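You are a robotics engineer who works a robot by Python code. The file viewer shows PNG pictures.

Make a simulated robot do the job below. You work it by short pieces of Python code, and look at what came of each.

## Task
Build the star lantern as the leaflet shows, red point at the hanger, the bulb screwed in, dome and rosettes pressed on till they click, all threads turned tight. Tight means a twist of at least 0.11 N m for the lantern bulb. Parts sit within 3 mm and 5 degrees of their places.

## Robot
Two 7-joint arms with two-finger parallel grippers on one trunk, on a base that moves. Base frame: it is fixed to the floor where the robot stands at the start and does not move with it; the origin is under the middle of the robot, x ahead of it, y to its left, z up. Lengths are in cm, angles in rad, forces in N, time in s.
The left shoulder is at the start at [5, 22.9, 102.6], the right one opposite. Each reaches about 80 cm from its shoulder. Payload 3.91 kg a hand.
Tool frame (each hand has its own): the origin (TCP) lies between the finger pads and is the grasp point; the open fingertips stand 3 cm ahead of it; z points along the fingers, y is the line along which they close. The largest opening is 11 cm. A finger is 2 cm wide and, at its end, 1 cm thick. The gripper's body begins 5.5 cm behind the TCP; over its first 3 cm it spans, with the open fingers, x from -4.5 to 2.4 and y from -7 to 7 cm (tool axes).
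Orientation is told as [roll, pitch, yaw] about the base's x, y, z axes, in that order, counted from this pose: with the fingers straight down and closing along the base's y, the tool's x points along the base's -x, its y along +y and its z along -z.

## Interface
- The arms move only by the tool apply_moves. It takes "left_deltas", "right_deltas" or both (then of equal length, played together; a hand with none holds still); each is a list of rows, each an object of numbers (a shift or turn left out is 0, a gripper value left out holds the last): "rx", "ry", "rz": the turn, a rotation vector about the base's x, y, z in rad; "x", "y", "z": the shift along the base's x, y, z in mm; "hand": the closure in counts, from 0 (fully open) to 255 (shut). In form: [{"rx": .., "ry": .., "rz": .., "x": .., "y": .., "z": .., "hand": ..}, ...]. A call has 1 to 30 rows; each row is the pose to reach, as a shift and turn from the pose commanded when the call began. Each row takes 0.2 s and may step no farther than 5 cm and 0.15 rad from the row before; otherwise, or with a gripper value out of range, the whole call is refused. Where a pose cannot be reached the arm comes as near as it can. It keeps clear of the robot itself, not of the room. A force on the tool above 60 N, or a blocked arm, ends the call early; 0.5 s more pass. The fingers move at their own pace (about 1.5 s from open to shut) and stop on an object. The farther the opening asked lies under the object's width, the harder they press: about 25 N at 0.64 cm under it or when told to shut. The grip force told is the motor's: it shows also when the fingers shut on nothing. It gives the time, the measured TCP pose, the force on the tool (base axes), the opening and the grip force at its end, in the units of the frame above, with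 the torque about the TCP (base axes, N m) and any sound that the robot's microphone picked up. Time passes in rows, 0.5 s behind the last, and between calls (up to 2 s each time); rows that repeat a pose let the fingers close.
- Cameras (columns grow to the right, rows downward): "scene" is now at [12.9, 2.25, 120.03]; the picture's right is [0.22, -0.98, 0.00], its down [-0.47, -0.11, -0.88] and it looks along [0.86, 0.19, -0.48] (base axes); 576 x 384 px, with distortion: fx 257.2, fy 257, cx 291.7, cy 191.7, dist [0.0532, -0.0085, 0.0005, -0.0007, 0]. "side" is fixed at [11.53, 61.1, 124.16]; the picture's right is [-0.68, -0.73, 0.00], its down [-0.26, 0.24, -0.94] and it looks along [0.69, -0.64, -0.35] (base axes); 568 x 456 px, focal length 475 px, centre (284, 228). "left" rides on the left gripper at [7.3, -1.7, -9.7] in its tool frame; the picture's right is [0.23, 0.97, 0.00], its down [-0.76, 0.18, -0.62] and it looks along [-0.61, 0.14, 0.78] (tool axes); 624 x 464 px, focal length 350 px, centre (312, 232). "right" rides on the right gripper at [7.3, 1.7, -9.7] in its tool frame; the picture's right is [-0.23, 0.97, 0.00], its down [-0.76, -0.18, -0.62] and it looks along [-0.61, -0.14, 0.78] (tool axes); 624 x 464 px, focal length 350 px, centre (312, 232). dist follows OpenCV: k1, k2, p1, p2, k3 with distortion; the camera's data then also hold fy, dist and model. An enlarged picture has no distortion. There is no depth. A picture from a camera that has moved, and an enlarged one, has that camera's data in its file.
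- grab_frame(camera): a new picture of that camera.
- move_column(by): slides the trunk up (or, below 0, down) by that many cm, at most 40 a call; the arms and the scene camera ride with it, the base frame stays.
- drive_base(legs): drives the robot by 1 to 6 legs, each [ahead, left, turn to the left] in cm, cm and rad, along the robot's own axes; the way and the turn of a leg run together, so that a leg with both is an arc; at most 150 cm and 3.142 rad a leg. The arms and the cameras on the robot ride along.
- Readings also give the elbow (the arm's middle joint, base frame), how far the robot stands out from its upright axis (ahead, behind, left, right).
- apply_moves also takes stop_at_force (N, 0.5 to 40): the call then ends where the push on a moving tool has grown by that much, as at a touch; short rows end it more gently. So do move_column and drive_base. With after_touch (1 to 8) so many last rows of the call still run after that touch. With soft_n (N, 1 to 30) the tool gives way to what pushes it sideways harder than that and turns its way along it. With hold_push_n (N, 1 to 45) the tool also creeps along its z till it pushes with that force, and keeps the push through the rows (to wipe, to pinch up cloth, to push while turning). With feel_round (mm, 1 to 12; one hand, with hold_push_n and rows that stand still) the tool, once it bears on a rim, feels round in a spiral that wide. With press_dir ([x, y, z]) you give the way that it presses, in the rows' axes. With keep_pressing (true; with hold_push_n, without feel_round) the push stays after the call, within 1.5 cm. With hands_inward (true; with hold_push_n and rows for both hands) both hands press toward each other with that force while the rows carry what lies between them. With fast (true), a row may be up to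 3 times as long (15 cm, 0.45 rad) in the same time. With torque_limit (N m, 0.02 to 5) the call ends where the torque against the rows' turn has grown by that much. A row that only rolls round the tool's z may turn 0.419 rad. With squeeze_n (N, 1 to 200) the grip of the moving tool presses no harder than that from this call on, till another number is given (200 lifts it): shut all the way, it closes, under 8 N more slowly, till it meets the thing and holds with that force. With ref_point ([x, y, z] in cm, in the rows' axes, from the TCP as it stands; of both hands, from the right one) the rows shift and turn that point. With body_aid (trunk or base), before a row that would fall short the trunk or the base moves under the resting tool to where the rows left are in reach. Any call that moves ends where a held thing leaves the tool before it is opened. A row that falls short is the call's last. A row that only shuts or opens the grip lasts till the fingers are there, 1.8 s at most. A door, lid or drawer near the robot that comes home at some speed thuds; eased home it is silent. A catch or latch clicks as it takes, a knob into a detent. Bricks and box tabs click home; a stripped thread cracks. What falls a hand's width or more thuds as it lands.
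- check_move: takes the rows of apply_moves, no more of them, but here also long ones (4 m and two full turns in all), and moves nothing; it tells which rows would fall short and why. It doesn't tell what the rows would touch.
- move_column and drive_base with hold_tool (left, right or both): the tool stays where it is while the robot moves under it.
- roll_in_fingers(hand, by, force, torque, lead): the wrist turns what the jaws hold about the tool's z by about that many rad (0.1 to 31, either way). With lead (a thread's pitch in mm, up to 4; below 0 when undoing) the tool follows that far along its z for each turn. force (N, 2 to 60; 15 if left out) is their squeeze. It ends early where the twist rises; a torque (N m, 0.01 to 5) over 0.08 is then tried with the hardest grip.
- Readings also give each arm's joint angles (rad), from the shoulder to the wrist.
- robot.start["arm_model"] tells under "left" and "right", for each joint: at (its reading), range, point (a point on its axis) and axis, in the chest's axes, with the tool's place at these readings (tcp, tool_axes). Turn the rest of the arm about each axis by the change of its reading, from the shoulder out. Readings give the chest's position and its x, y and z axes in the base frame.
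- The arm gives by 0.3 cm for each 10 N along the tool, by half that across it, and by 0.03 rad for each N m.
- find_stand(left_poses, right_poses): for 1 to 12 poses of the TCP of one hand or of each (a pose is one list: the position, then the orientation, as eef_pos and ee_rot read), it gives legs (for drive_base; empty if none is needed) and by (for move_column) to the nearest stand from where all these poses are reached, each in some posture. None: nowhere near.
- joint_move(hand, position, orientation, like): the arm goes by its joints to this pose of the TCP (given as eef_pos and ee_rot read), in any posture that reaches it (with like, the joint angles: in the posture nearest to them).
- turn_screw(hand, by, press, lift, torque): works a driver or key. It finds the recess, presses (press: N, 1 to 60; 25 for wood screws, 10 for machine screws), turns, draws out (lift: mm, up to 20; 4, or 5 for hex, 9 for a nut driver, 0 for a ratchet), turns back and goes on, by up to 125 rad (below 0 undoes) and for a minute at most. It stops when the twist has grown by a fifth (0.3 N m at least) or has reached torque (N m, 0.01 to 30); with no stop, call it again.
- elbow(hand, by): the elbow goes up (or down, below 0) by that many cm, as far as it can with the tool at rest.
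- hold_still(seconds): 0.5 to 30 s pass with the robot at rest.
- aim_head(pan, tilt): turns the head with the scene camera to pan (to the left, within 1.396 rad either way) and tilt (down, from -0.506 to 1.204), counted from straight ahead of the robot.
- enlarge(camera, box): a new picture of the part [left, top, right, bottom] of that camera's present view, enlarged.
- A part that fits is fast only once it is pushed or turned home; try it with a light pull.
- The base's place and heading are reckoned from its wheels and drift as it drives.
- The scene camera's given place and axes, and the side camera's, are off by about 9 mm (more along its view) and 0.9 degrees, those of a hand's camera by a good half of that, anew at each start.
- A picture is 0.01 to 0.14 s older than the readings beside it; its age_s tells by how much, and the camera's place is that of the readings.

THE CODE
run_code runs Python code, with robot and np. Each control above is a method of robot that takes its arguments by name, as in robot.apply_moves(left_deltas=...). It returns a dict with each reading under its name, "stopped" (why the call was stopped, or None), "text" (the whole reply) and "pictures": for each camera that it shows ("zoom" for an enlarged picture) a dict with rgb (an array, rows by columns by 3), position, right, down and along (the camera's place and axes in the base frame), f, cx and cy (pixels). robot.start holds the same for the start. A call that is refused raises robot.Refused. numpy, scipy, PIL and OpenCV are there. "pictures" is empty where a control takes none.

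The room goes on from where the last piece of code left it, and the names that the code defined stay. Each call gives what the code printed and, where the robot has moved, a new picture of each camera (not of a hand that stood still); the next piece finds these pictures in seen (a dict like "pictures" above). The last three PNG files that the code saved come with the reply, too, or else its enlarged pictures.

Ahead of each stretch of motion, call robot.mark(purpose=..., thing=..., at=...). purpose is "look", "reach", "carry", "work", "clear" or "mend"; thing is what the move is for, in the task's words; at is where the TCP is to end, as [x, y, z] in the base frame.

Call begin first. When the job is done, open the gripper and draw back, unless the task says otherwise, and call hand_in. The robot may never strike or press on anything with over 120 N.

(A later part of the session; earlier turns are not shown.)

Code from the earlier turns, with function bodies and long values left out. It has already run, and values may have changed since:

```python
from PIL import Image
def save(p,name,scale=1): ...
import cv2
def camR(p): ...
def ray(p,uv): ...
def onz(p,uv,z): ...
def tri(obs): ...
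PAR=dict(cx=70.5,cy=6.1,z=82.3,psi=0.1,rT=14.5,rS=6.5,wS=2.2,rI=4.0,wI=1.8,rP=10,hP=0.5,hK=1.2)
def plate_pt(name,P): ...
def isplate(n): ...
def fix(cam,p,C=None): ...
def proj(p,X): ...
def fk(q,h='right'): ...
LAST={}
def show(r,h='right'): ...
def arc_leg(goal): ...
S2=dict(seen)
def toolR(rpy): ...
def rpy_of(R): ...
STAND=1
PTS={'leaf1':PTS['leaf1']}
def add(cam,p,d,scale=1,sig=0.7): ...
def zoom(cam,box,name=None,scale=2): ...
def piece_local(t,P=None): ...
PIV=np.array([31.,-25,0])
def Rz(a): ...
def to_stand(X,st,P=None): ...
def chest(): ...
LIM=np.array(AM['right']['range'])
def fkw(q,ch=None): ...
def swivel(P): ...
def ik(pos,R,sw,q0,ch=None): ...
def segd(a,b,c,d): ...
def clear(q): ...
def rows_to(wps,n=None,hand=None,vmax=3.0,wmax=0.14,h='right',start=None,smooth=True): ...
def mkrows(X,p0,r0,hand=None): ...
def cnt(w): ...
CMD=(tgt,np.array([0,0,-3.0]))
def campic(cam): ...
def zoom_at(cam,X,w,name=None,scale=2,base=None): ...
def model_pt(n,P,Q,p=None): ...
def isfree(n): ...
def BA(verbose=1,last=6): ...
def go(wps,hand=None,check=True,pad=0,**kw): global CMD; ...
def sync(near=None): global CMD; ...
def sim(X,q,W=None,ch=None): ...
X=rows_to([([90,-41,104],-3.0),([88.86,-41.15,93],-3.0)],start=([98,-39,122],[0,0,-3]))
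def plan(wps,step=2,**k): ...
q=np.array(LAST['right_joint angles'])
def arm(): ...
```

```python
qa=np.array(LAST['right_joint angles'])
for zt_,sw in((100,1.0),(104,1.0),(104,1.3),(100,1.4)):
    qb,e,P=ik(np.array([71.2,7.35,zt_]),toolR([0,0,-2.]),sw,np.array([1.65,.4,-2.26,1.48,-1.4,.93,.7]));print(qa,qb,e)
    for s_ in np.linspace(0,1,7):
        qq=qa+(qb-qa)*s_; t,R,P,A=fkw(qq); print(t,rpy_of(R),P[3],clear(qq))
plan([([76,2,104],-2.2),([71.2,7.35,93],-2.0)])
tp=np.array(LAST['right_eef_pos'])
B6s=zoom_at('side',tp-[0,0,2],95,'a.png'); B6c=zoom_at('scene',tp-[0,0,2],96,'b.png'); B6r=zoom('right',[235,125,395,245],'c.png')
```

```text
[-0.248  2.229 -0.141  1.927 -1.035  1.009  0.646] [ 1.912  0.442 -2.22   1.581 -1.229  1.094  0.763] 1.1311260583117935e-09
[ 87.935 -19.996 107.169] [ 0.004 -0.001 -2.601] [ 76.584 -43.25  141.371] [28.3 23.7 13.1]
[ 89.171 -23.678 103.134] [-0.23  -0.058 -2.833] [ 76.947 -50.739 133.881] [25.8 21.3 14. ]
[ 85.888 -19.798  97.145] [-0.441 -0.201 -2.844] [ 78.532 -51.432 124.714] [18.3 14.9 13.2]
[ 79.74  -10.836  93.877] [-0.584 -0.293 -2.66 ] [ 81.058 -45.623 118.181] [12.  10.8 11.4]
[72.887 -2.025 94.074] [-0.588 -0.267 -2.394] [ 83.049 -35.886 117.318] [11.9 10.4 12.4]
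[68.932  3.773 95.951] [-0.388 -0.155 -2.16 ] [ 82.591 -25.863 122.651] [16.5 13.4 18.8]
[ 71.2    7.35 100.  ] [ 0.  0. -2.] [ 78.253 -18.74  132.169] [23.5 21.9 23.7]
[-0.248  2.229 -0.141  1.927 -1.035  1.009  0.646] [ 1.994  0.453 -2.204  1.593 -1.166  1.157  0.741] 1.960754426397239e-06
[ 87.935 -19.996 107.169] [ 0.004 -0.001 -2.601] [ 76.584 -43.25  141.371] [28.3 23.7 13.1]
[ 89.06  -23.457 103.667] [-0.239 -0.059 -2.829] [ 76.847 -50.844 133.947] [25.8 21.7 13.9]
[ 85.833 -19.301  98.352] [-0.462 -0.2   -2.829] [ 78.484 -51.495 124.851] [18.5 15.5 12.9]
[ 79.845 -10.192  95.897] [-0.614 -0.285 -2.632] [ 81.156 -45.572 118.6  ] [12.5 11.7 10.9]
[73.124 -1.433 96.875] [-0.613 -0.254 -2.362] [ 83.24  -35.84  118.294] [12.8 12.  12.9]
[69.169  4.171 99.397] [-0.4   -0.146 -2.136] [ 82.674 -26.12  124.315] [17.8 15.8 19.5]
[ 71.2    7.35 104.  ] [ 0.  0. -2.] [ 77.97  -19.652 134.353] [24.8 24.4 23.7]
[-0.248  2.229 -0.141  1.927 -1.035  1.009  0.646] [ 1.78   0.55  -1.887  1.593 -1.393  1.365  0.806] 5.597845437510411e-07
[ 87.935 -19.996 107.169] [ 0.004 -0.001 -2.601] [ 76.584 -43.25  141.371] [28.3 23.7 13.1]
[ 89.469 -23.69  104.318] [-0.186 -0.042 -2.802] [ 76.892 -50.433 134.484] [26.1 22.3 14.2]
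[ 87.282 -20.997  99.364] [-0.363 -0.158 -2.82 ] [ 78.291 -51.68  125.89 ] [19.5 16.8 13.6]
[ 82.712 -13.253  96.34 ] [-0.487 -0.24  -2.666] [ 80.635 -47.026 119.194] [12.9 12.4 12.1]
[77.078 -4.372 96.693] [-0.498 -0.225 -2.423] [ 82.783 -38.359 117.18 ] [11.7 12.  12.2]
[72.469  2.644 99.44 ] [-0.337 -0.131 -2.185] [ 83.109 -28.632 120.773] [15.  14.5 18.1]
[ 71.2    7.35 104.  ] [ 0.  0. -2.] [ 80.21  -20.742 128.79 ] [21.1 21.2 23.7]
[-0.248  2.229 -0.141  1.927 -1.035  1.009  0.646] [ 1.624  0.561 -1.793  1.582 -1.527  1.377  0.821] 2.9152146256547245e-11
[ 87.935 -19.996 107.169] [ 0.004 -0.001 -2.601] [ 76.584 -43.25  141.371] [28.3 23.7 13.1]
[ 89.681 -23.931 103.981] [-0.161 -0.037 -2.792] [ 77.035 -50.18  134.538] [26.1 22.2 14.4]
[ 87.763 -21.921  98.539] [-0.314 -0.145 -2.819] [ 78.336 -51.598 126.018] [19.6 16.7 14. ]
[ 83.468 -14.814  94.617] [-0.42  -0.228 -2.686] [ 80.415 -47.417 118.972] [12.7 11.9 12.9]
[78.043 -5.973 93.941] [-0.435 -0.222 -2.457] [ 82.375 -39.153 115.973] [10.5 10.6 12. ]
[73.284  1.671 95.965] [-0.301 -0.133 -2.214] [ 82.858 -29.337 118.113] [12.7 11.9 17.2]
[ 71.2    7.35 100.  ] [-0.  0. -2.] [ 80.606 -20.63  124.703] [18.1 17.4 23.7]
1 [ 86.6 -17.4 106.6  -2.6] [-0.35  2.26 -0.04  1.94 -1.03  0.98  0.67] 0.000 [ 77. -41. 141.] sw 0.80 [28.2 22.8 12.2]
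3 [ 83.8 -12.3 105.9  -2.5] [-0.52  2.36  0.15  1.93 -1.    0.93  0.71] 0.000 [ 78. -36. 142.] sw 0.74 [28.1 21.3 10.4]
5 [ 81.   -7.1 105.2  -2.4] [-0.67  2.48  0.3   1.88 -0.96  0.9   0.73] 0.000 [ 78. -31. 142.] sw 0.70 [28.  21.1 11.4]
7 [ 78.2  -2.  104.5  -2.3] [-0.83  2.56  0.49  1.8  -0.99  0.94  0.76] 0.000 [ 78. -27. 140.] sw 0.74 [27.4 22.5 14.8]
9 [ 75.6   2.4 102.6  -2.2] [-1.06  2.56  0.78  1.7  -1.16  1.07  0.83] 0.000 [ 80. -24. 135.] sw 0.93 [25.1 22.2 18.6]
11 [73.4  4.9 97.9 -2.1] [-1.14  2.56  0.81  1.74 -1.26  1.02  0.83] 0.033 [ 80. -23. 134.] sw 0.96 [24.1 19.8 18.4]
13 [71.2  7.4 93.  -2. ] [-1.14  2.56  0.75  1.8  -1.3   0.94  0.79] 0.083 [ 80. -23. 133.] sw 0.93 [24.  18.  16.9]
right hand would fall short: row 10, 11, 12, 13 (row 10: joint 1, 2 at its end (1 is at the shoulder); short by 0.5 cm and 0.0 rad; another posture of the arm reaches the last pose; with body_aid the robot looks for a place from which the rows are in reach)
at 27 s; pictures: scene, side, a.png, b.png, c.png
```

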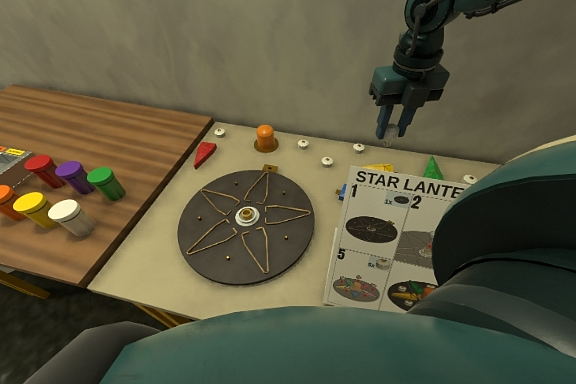

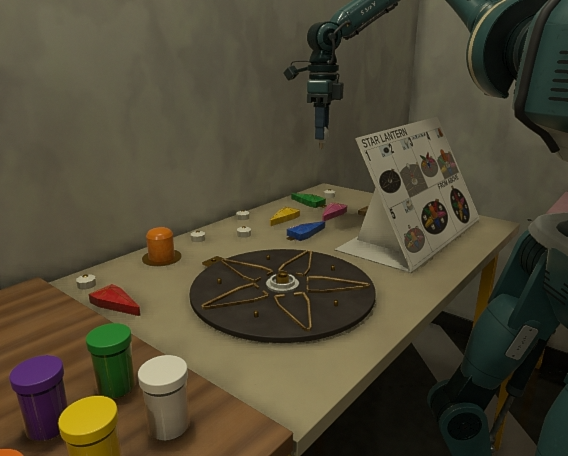

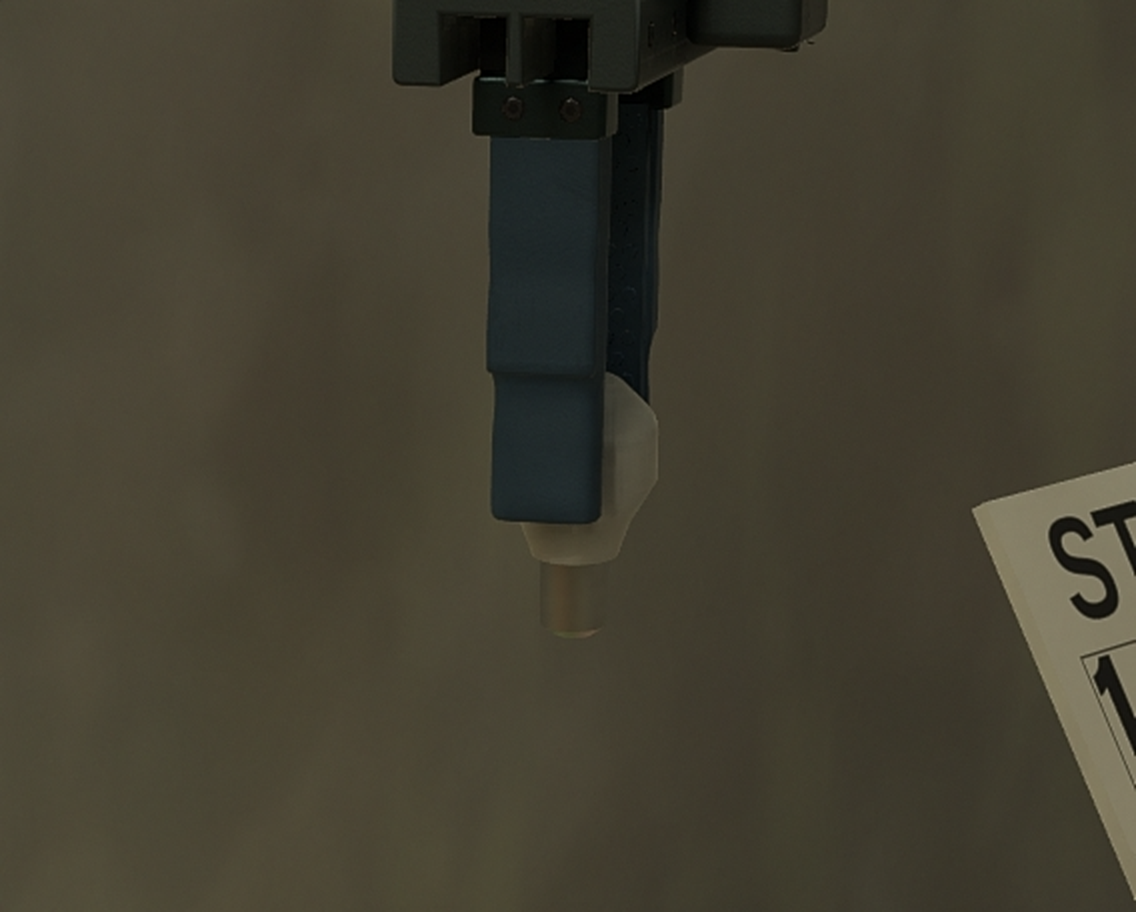

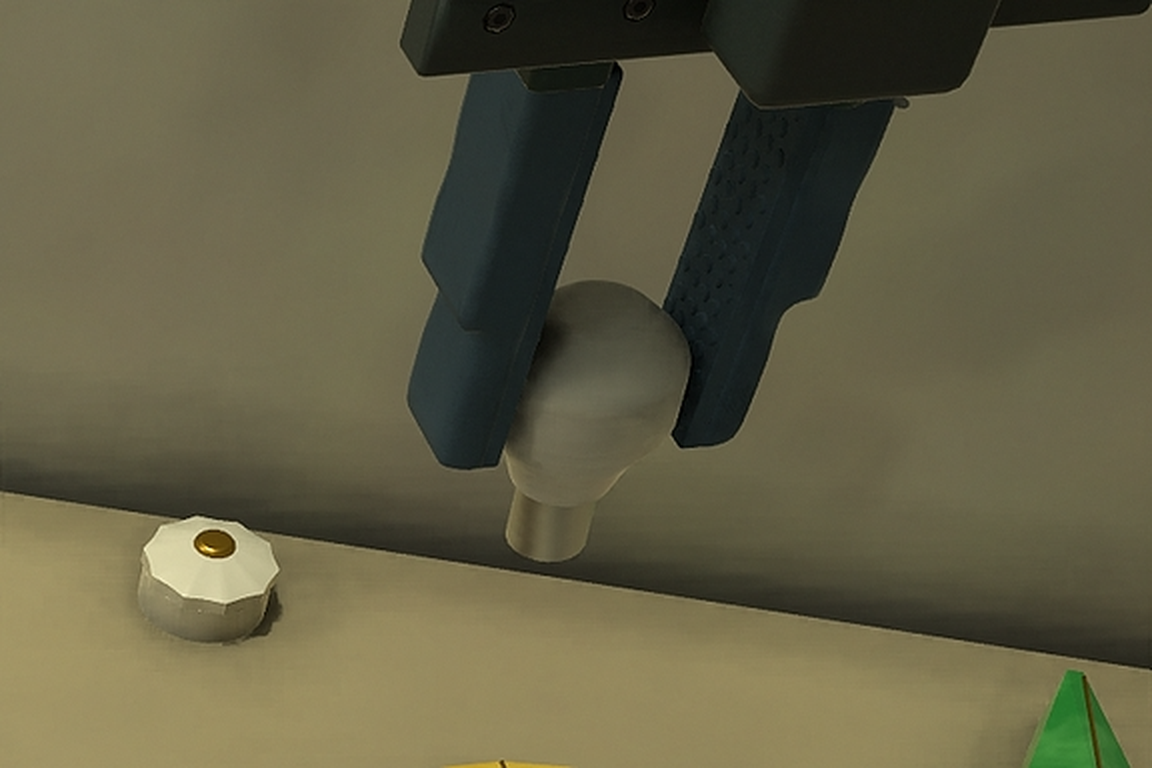

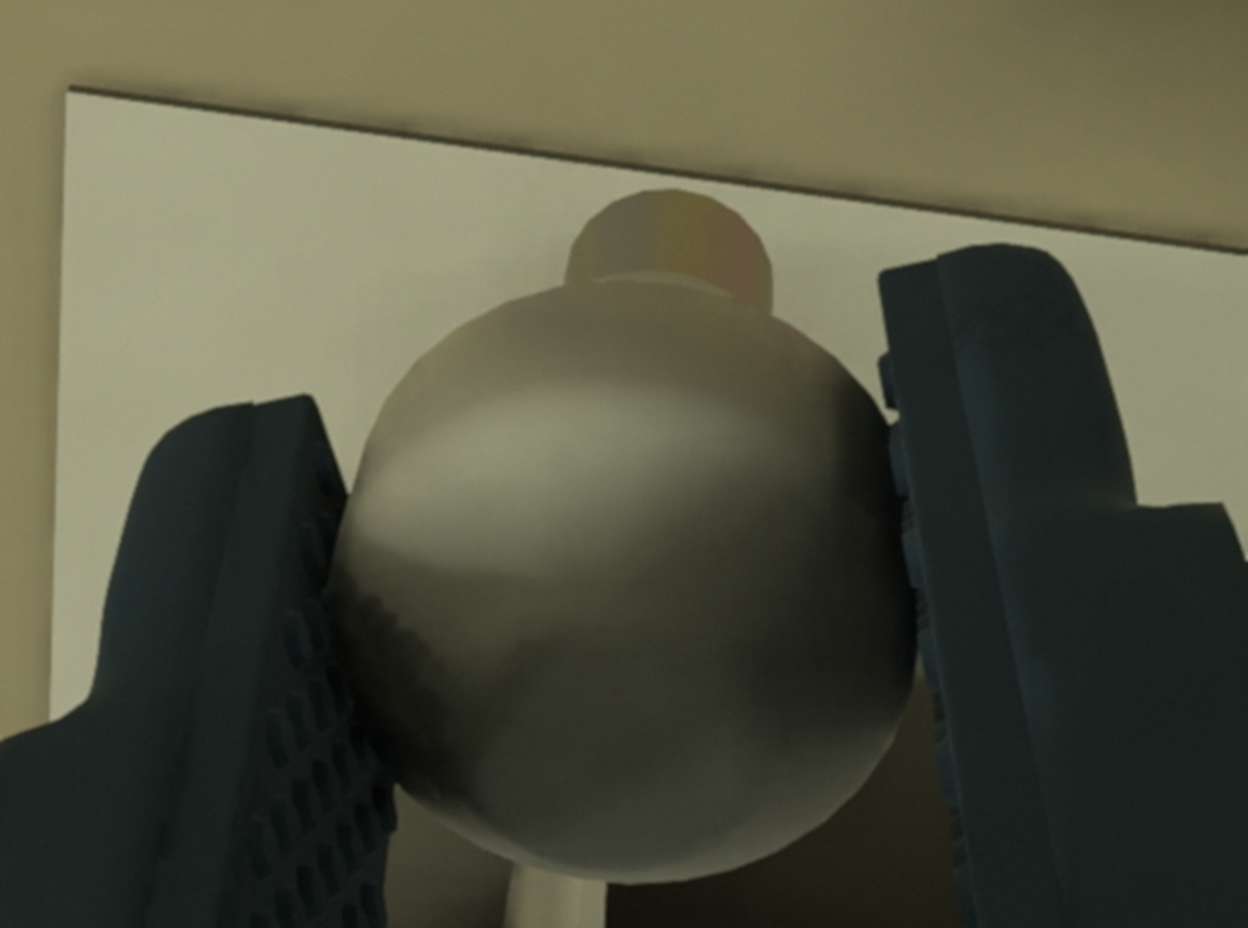

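```python
def jmove(tgt,yaw,sw,seed,do=True):
    global CMD
    qa=np.array(LAST['right_joint angles']); tgt=np.array(tgt,float)
    qb,e,P=ik(tgt,toolR([0,0,yaw]),sw,np.array(seed,float))
    qs=[qa+(qb-qa)*s_ for s_ in np.linspace(0,1,21)]
    cl=np.min([clear(q) for q in qs],axis=0); zmin=min(fkw(q)[0][2] for q in qs)
    print(qb,'%.3f'%e,'clear',cl,'zmin %.1f'%zmin)
    if do:
        assert e<.05 and cl.min()>9.5
        r=robot.joint_move(hand='right',position=tgt.tolist(),orientation=[0,0,float((yaw+np.pi)%(2*np.pi)-np.pi)],like=qb.tolist());show(r);CMD=(tgt,np.array([0,0,yaw]));arm()
def fixw(p):
    """corrected camera, expressed in the present stand's frame"""
    cam=p['cam']; q=fix(cam,p); st=0 if cam=='side' else p['stand']
    def conv(X):
        if st!=1: X=(X-PIV-np.array([PAR['s%dx'%st],PAR['s%dy'%st],0]))@Rz(PAR['s%da'%st])+PIV
        return to_stand(X,STAND)
    o=conv(q['position'])
    for k in('right','down','along'): q[k]=conv(q['position']+q[k])-o
    q['position']=o; return q
def h2(uv): return (np.array(uv,float)+.5)/2-.5
Xb,e=tri([(fixw(B6s),h2((574,629))),(fixw(B6c),h2((545,540))),(fixw(B6r),h2((669,290)))]);print('bulb tip in tool',(Xb-B6r['tp'])@B6r['tR'],e)
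jmove([72,7.35,98],-2.0,1.3,[1.65,.4,-2.26,1.48,-1.4,.93,.7])
R7=zoom_at('right',[71.2,7.35,82.5],330,'a.png')
```

```text
bulb tip in tool [-0.106  0.145  5.404] [0.037 0.09  0.072]
[ 1.662  0.543 -1.914  1.553 -1.484  1.277  0.793] 0.000 clear [10.5 10.3 12. ] zmin 92.4
t 31.9 stopped None | pos [71.9, 7.47, 97.98] rot [0.004, 0.002, -2.001] F [-0.5, -1.3, -0.5] T [0.04, -0.03, 0.03] open 3.06 grip 12.2
   q [1.655, 0.545, -1.899, 1.557, -1.497, 1.29, 0.801] elbow [80.55, -20.22, 125.01] base [31.47, -25.2, 0.949] chest [31.13, -25.02, 123.64]
   >> stops so far: 1
swivel 1.31 clear [18.6 17.3 23.7]
at 32 s; pictures: scene, right, side, a.png
```

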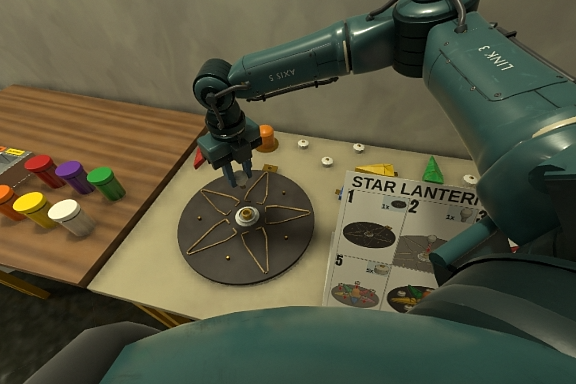

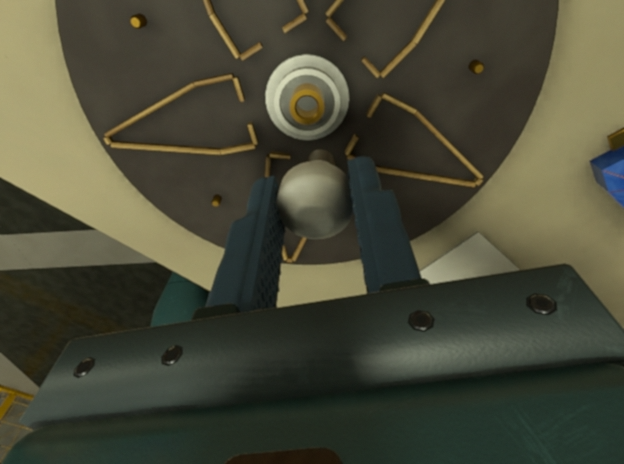

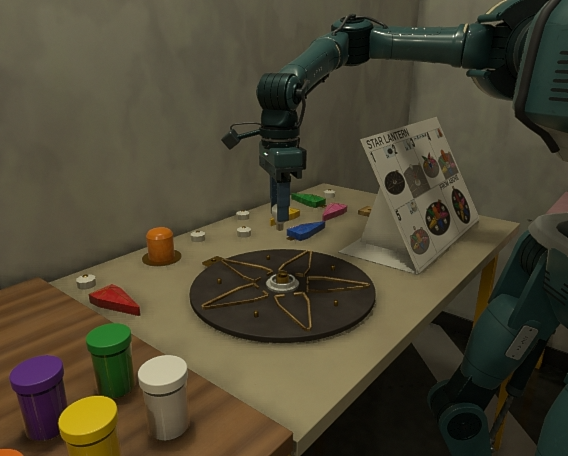

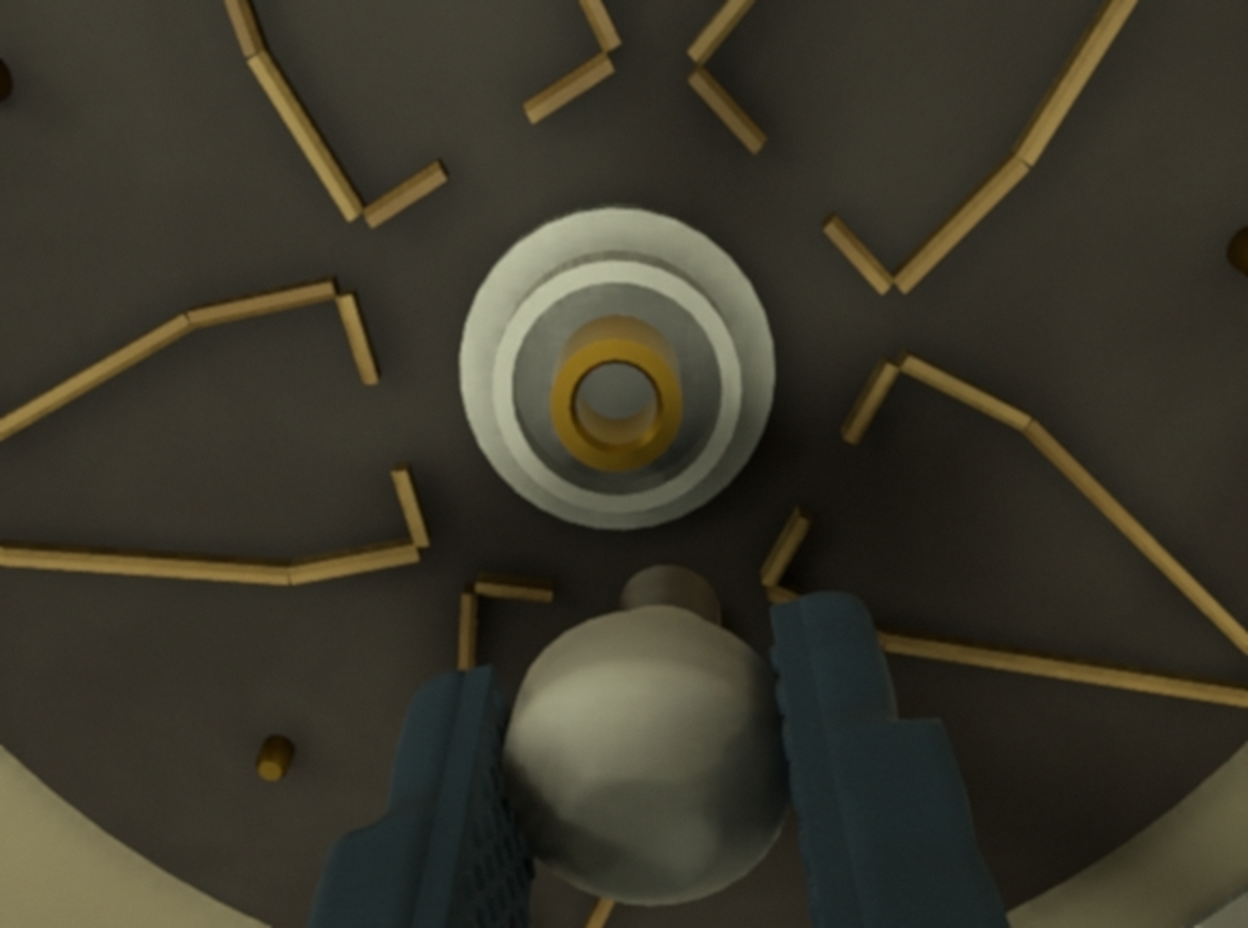

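```python
S7=dict(seen)
La=zoom('side',[330,105,490,285],'a.png'); Lb=zoom('scene',[310,150,500,320],'b.png')
R7w=zoom('right',[60,0,560,300],'c.png')
```

```text
at 32 s; pictures: a.png, b.png, c.png
```

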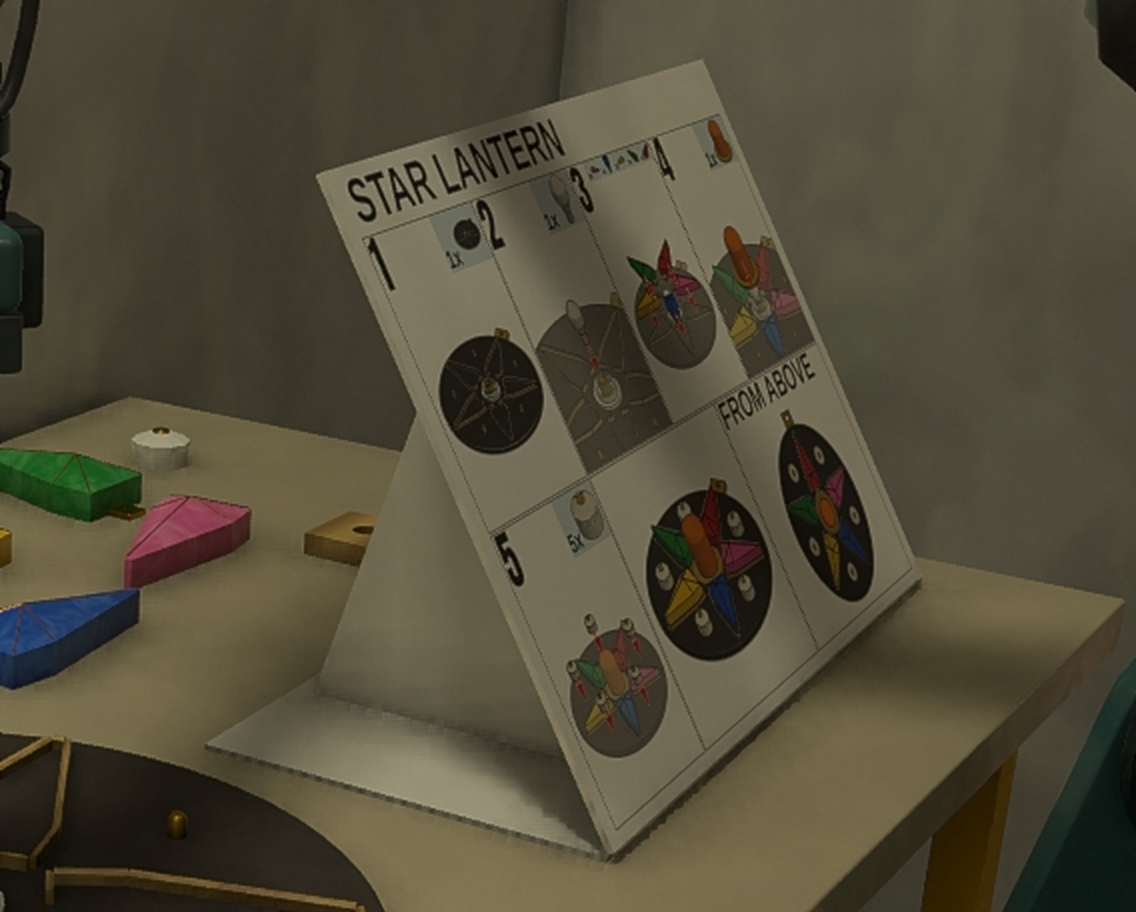

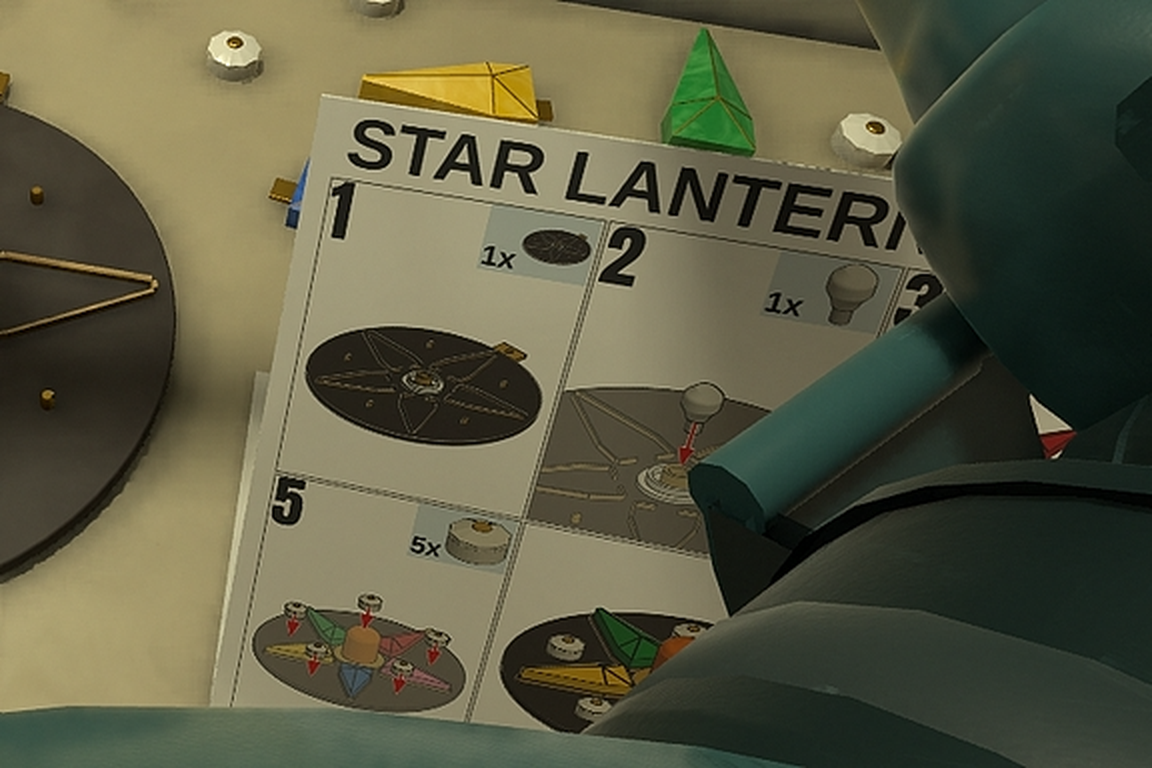

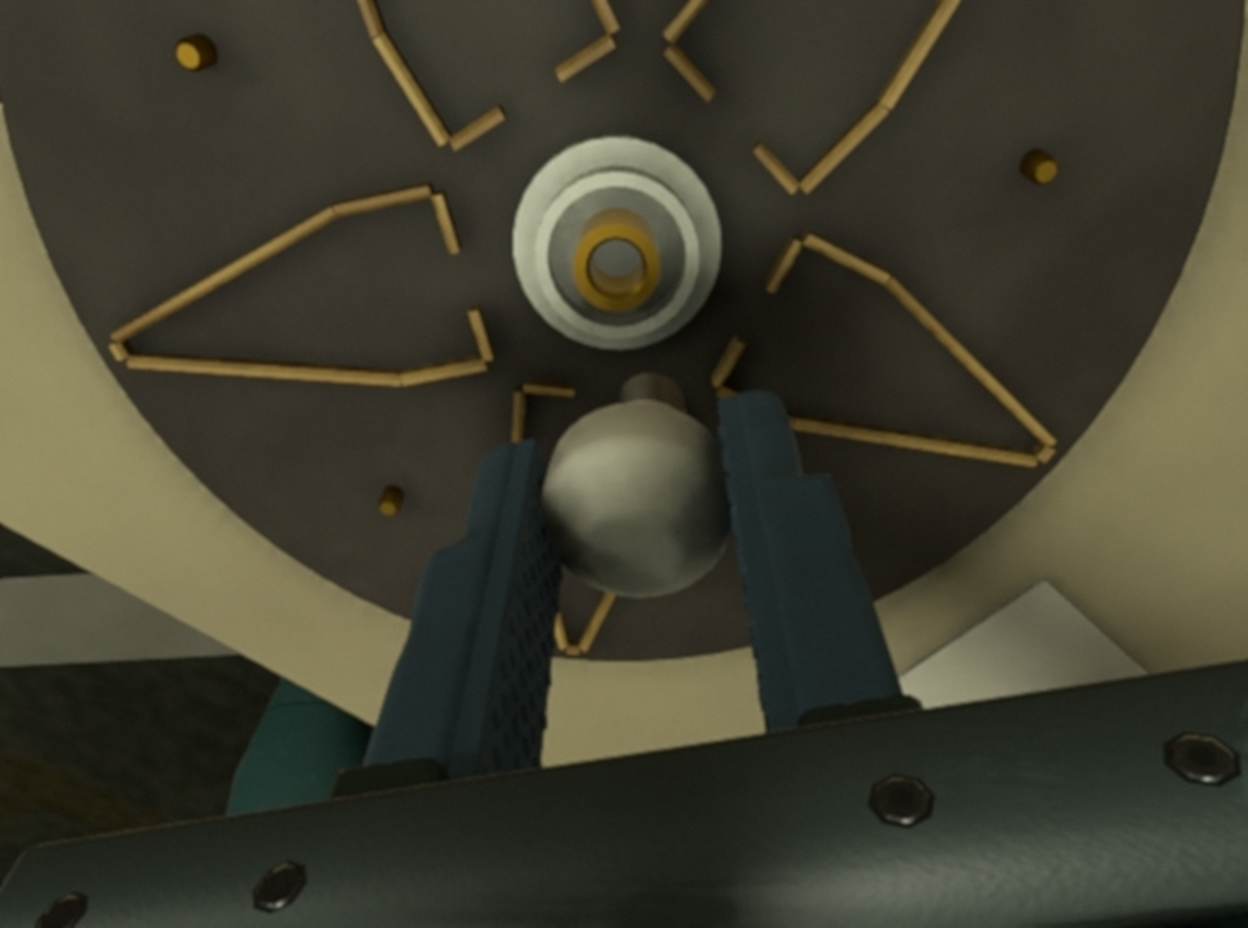

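```python
add('right',R7w,dict(SL1=(378,38),IL1=(446,150),IR1=(617,39),IL0=(664,47),IR0=(799,198),SR0=(887,107),IL4=(801,237),SL4=(889,281),T4=(1046,456),IR4=(714,388),IR3=(519,389),T3=(572,651),IL2=(490,367),SL2=(401,381),T2=(118,352),SR2=(333,212),IR2=(436,190),P1=(188,54),P2=(388,507),P4=(1045,171),K=(617,266)),2,.6)
BA()
a=fixw(La);b=fixw(Lb)
tl,e=tri([(a,h2((317,176))),(b,h2((321,95)))]);print('TL now',tl,e,'was',PTS['leafTL'])
print('foot now',onz(a,h2((206,746)),80.28),'was',PTS['leaf1'])
old=dict(S2['side']);old.update(cam='side');old=fixw(old)
fl=onz(a,h2((613,855)),80.3);fr=onz(a,h2((921,581)),80.3);print('front',fl,fr,np.arctan2(*(fr-fl)[[0,1]]*[1,-1]),'was',onz(old,(409,270),80.3),onz(old,(479,219),80.3))
tr=onz(a,h2((702,61)),tl[2]);print(tr)
print('K from here',onz(fixw(R7),h2((617,404)),PAR['z']+PAR['hK']))
```

```text
cost 210.13383311343088 8
cx=71.143(0.033) cy=7.440(0.032) z=81.920(0.072) psi=0.157(0.001) rT=16.444(0.017) rS=7.844(0.009) wS=2.744(0.006) rI=4.786(0.007) wI=2.724(0.006) rP=12.191(0.013) hP=0.406(0.013) hK=1.492(0.027) zt=80.032(0.074) pw=2.489(0.011) pb=2.817(0.028) pl=8.348(0.029) ph=1.736(0.026) pA=2.948(0.031) pa=0.169(0.030) hR=2.013(0.039) fw=0.976(0.014) fz=2.981(0.057) fy=5.555(0.018) redx=89.379(0.065) redy=33.781(0.057) reda=-2.928(0.003) blux=89.752(0.031) bluy=-15.458(0.040) blua=-1.565(0.003) yelx=102.377(0.037) yely=-21.971(0.040) yela=1.849(0.004) pnkx=96.049(0.033) pnky=-34.704(0.035) pnka=1.905(0.003) grnx=105.830(0.059) grny=-35.600(0.045) grna=0.135(0.006) rax=98.923(0.090) ray=34.603(0.068) rbx=104.832(0.074) rby=5.208(0.050) rcx=99.706(0.050) rcy=-4.983(0.045) rdx=110.009(0.082) rdy=-12.441(0.055) rex=108.149(0.109) rey=-45.190(0.093) s0x=-0.105(0.067) s0y=-0.019(0.063) s0a=-0.011(0.001)
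left [ 0.617 -0.212  0.374] [-3.733  6.354 -0.753] [0.102 0.112 0.111 0.002 0.002 0.002]
right [-0.145 -0.143 -0.986] [-1.786 -8.493  1.401] [0.022 0.041 0.06  0.001 0.001 0.001]
scene [-0.188 -0.181 -0.084] [  4.274 -13.348  -2.198] [0.073 0.094 0.07  0.001 0.001 0.001]
side [ 0.019  0.523 -0.452] [-5.954 -9.918 -1.608] [0.123 0.097 0.109 0.001 0.001 0.001]
leaf1 [ 77.929 -14.715  80.175] [0.04  0.036 0.077]
leafTL [ 74.022 -15.364 106.341] [0.068 0.041 0.136]
blk1 [ 90.884 -38.434  81.188] [0.041 0.036 0.102]
blk1b [ 90.901 -38.455  80.005] [0.042 0.037 0.103]
bulb [ 88.889 -41.249  85.159] [0.049 0.04  0.099]
blk2 [ 91.331 -43.418  79.92 ] [0.406 0.119 1.589]
blk3 [ 86.633 -44.123  80.852] [0.302 0.078 0.681]
blk4 [ 86.023 -39.182  81.289] [0.181 0.048 0.382]
right 30 rms 0.76 worst SR1 1.3
right 11 rms 0.58 worst blu.cL 1.2
side 3 rms 1.08 worst g-+ 1.5
right 6 rms 0.63 worst bulb 1.4
right 5 rms 0.73 worst pnk.cL 1.4
right 21 rms 0.98 worst K 2.1
  pose scene [ 0.002 -0.003 -0.001] [-0.071  0.051  0.162]
  pose scene [-0.008  0.006 -0.006] [-0.101 -0.359  0.06 ]
  pose right [ 0.02  -0.009  0.008] [0.613 0.288 0.73 ]
  pose scene [ 0.006 -0.004  0.007] [ 0.215  0.174 -0.244]
  pose left [0.014 0.011 0.008] [-1.397  0.9    0.918]
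  pose right [ 0.006 -0.023 -0.021] [ 1.048  0.219 -0.031]
  pose right [-0.002  0.021  0.01 ] [-1.024  0.367 -0.459]
  pose right [ 0.021  0.029 -0.021] [-1.141  1.355 -0.976]
TL now [ 72.356 -15.022 106.325] [0.012 0.012] was [ 74.022 -15.364 106.341]
foot now [ 76.138 -14.067  80.28 ] was [ 77.929 -14.715  80.175]
front [ 57.582 -18.107  80.3  ] [ 65.356 -58.818  80.3  ] 0.18869194739541206 was [ 59.934 -18.071  80.3  ] [ 65.687 -59.138  80.3  ]
[ 80.507 -56.732 106.325]
K from here [71.214  7.576 83.412]
at 32 s; pictures: none, as the robot has not moved
```

```python
LT0=tl.copy();LT1=tr.copy()
def intool(p,uv,z):
    o,d=ray(fixw(p),uv); o=(o-p['tp'])@p['tR']; d=d@p['tR']; return o+d*(z-o[2])/d[2]
print(intool(B6r,h2((669,290)),5.35),intool(B6r,h2((669,189)),5.35),intool(B6r,h2((566,288)),5.35),intool(B6r,h2((773,288)),5.35))
print('fingers',intool(B6r,h2((311,393)),2.98),intool(B6r,h2((877,270)),2.98))
robot.mark(purpose='carry',thing='lantern bulb',at=[71.2,7.5,89.4])
r=go([([71.18,7.53,92],-2.0),([71.18,7.53,89.4],-2.0)],vmax=1.8)
K=plate_pt('K',PAR)
A=zoom_at('right',K,130,'a.png');B=zoom_at('side',K+[0,0,1],70,'b.png');C=zoom_at('scene',K+[0,0,1],70,'c.png')
```

```text
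[-0.073  0.087  5.35 ] [0.61  0.238 5.35 ] [ 0.093 -0.554  5.35 ] [-0.212  0.74   5.35 ]
fingers [ 0.975 -1.774  2.98 ] [0.995 1.445 2.98 ]
t 33.4 stopped None | pos [71.21, 7.61, 89.37] rot [0.004, 0.004, -2.001] F [-0.6, -0.4, -1.3] T [0.0, 0.01, 0.02] open 3.06 grip 12.4
   q [1.492, 0.48, -1.948, 1.461, -1.604, 1.154, 0.812] elbow [79.53, -18.36, 120.45] base [31.47, -25.2, 0.949] chest [31.13, -25.0, 123.64]
   >> right joints allow a turn about the tool's z of: [2.094, -3.665]
   >> stops so far: 1
at 33 s; pictures: scene, right, side, a.png, b.png, c.png
```

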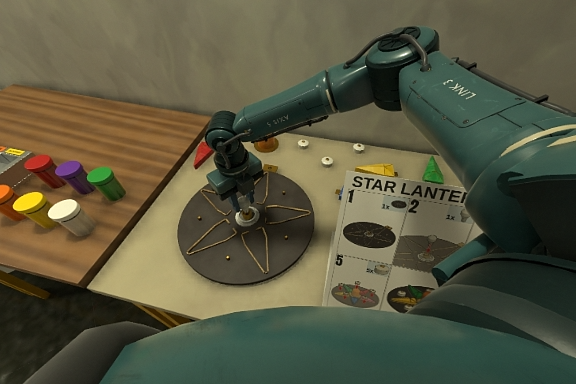

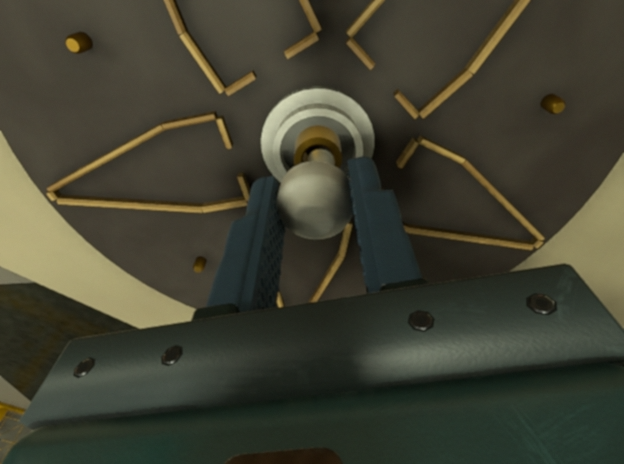

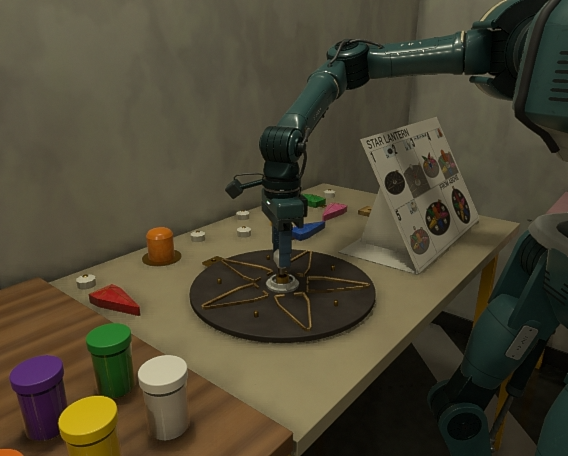

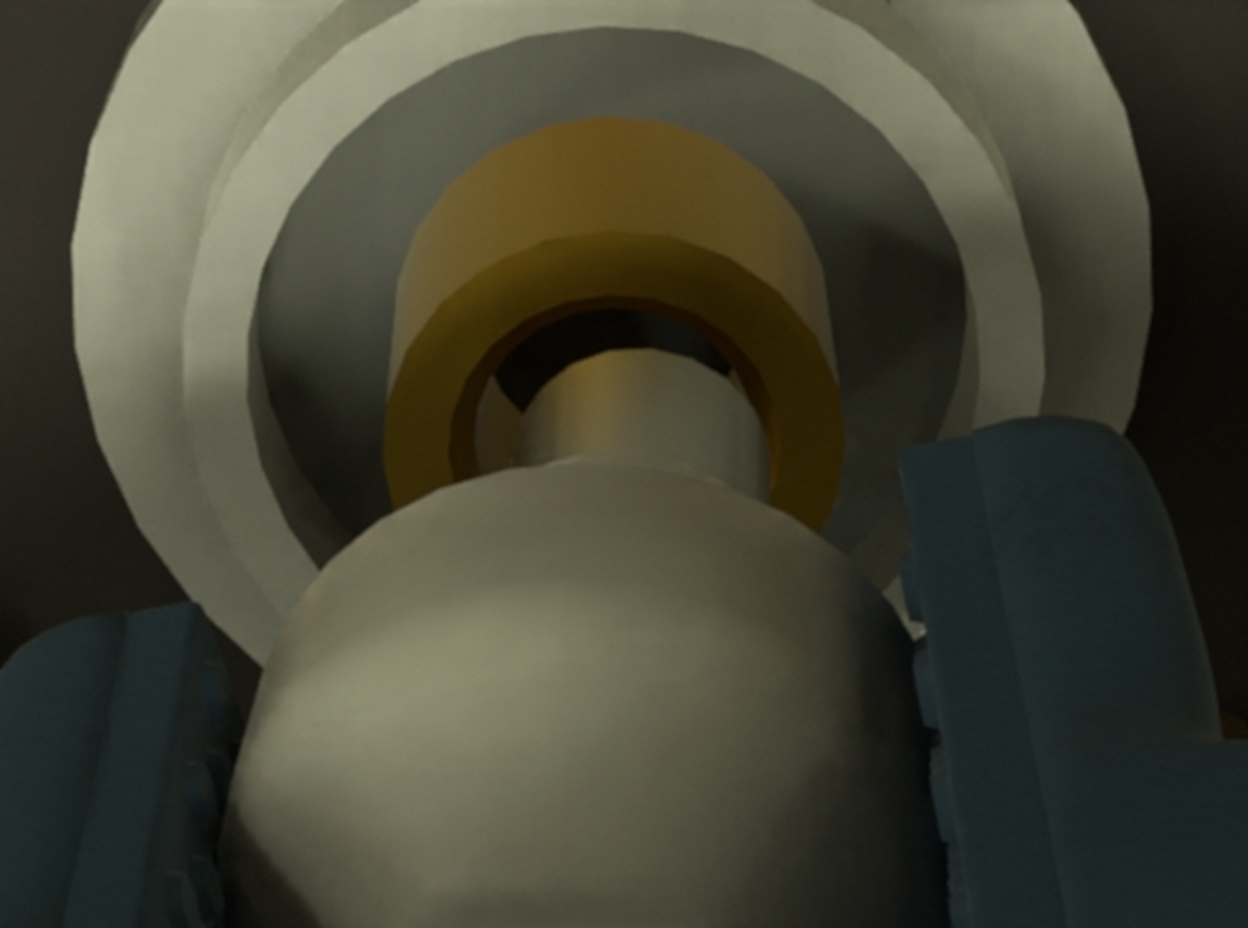

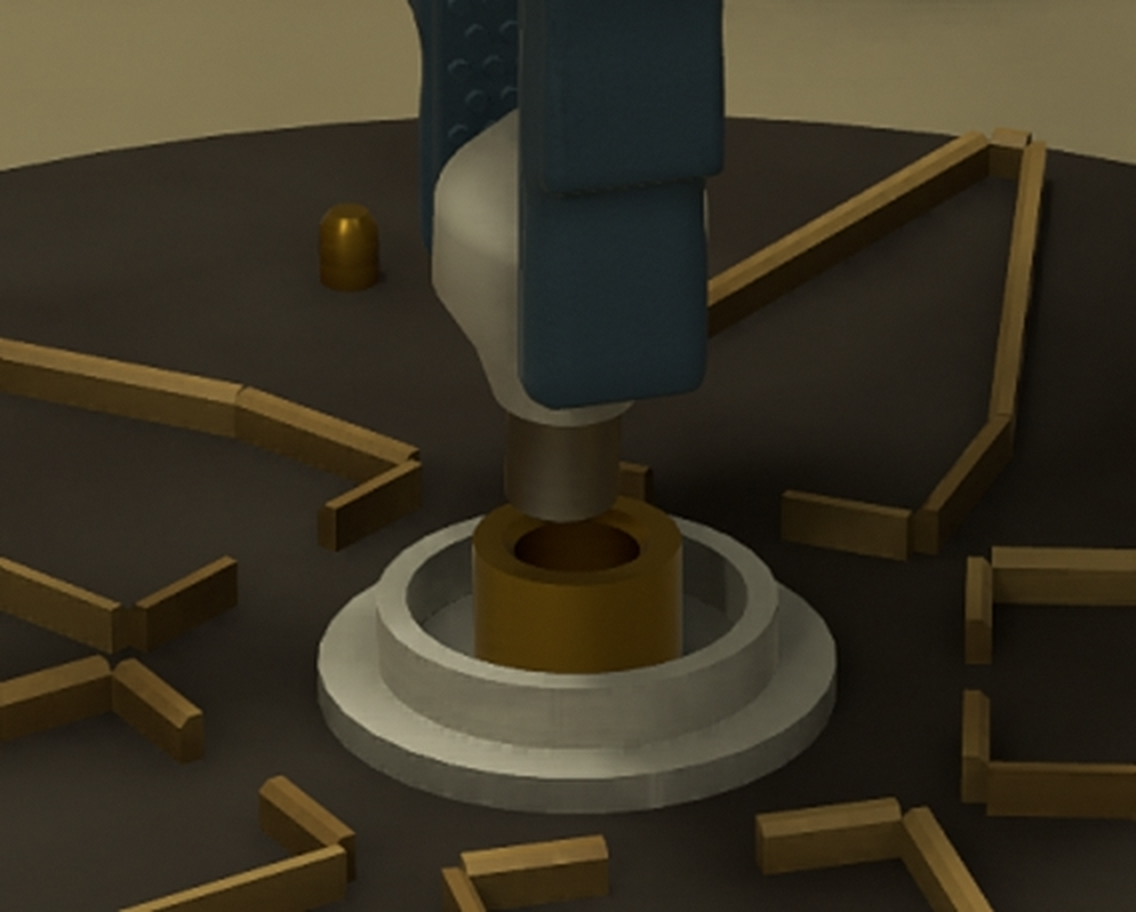

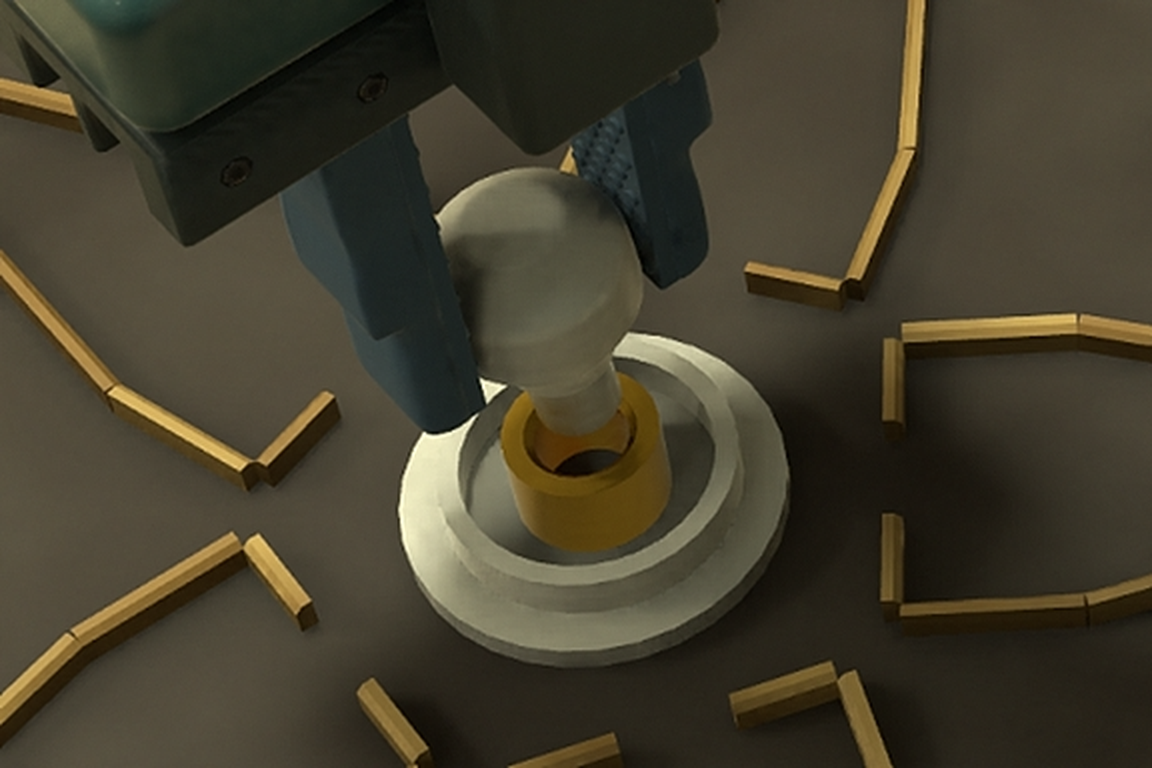

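```python
a,b,c=fixw(A),fixw(B),fixw(C)
Ks,e=tri([(a,h2((615,440))),(b,h2((578,538))),(c,h2((582,431)))]);print(Ks,e)
Bt,e=tri([(a,h2((643,468))),(b,h2((562,488))),(c,h2((578,402)))]);print(Bt,e)
print(Ks-Bt,(Bt-A['tp'])@A['tR'])
Bg,e=tri([(a,h2((578,850))),(b,h2((570,222))),(c,h2((537,275)))]);print((Bg-A['tp'])@A['tR'],e)
```

```text
[71.146  7.452 83.299] [0.072 0.059 0.023]
[71.325  7.503 83.893] [0.052 0.055 0.042]
[-0.179 -0.051 -0.593] [-0.071  0.127  5.478]
[-0.088 -0.126  1.948] [0.138 0.091 0.097]
at 33 s; pictures: none, as the robot has not moved
```

```python
A2=zoom('right',[235,125,395,245]); 
def overlay(p,pts,name,scale=2,col=(0,255,255),gamma=0.7):
    im=cv2.resize(p['rgb'],None,fx=scale,fy=scale,interpolation=cv2.INTER_CUBIC); im=(255*(im/255.)**gamma).astype(np.uint8)
    q=fixw(p)
    for X in pts:
        uv=(proj(q,np.atleast_2d(X))+.5)*scale-.5
        if len(uv)==1: cv2.drawMarker(im,tuple(np.round(uv[0]).astype(int).tolist()),col,cv2.MARKER_CROSS,14,1)
        else: cv2.polylines(im,[np.round(uv*16).astype(np.int32)],False,col,1,cv2.LINE_AA,4)
    Image.fromarray(im).save(name)
def circ(c,r,ax=(0,0,1)):
    ax=np.array(ax,float);ax/=np.linalg.norm(ax);e1=np.cross(ax,[0,1,0]);e1/=np.linalg.norm(e1);e2=np.cross(ax,e1);t=np.linspace(0,2*np.pi,60)[:,None]
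    return np.array(c)+r*(np.cos(t)*e1+np.sin(t)*e2)
print(intool(B6r,h2((624,590)),1.9))
ax=np.array([-0.253,0.099,3.6]);ax/=np.linalg.norm(ax)
cs=[circ(Bt+ax*h_,r_,ax) for h_,r_ in[(0.05,.66),(1.45,.66),(1.5,.85),(3.0,1.6),(4.1,1.6),(5.05,.7)]]
overlay(A2,cs,'a.png');overlay(B,cs,'b.png');overlay(C,cs,'c.png')
```

```text
[-0.014 -0.203  1.9  ]
at 33 s; pictures: a.png, b.png, c.png
```

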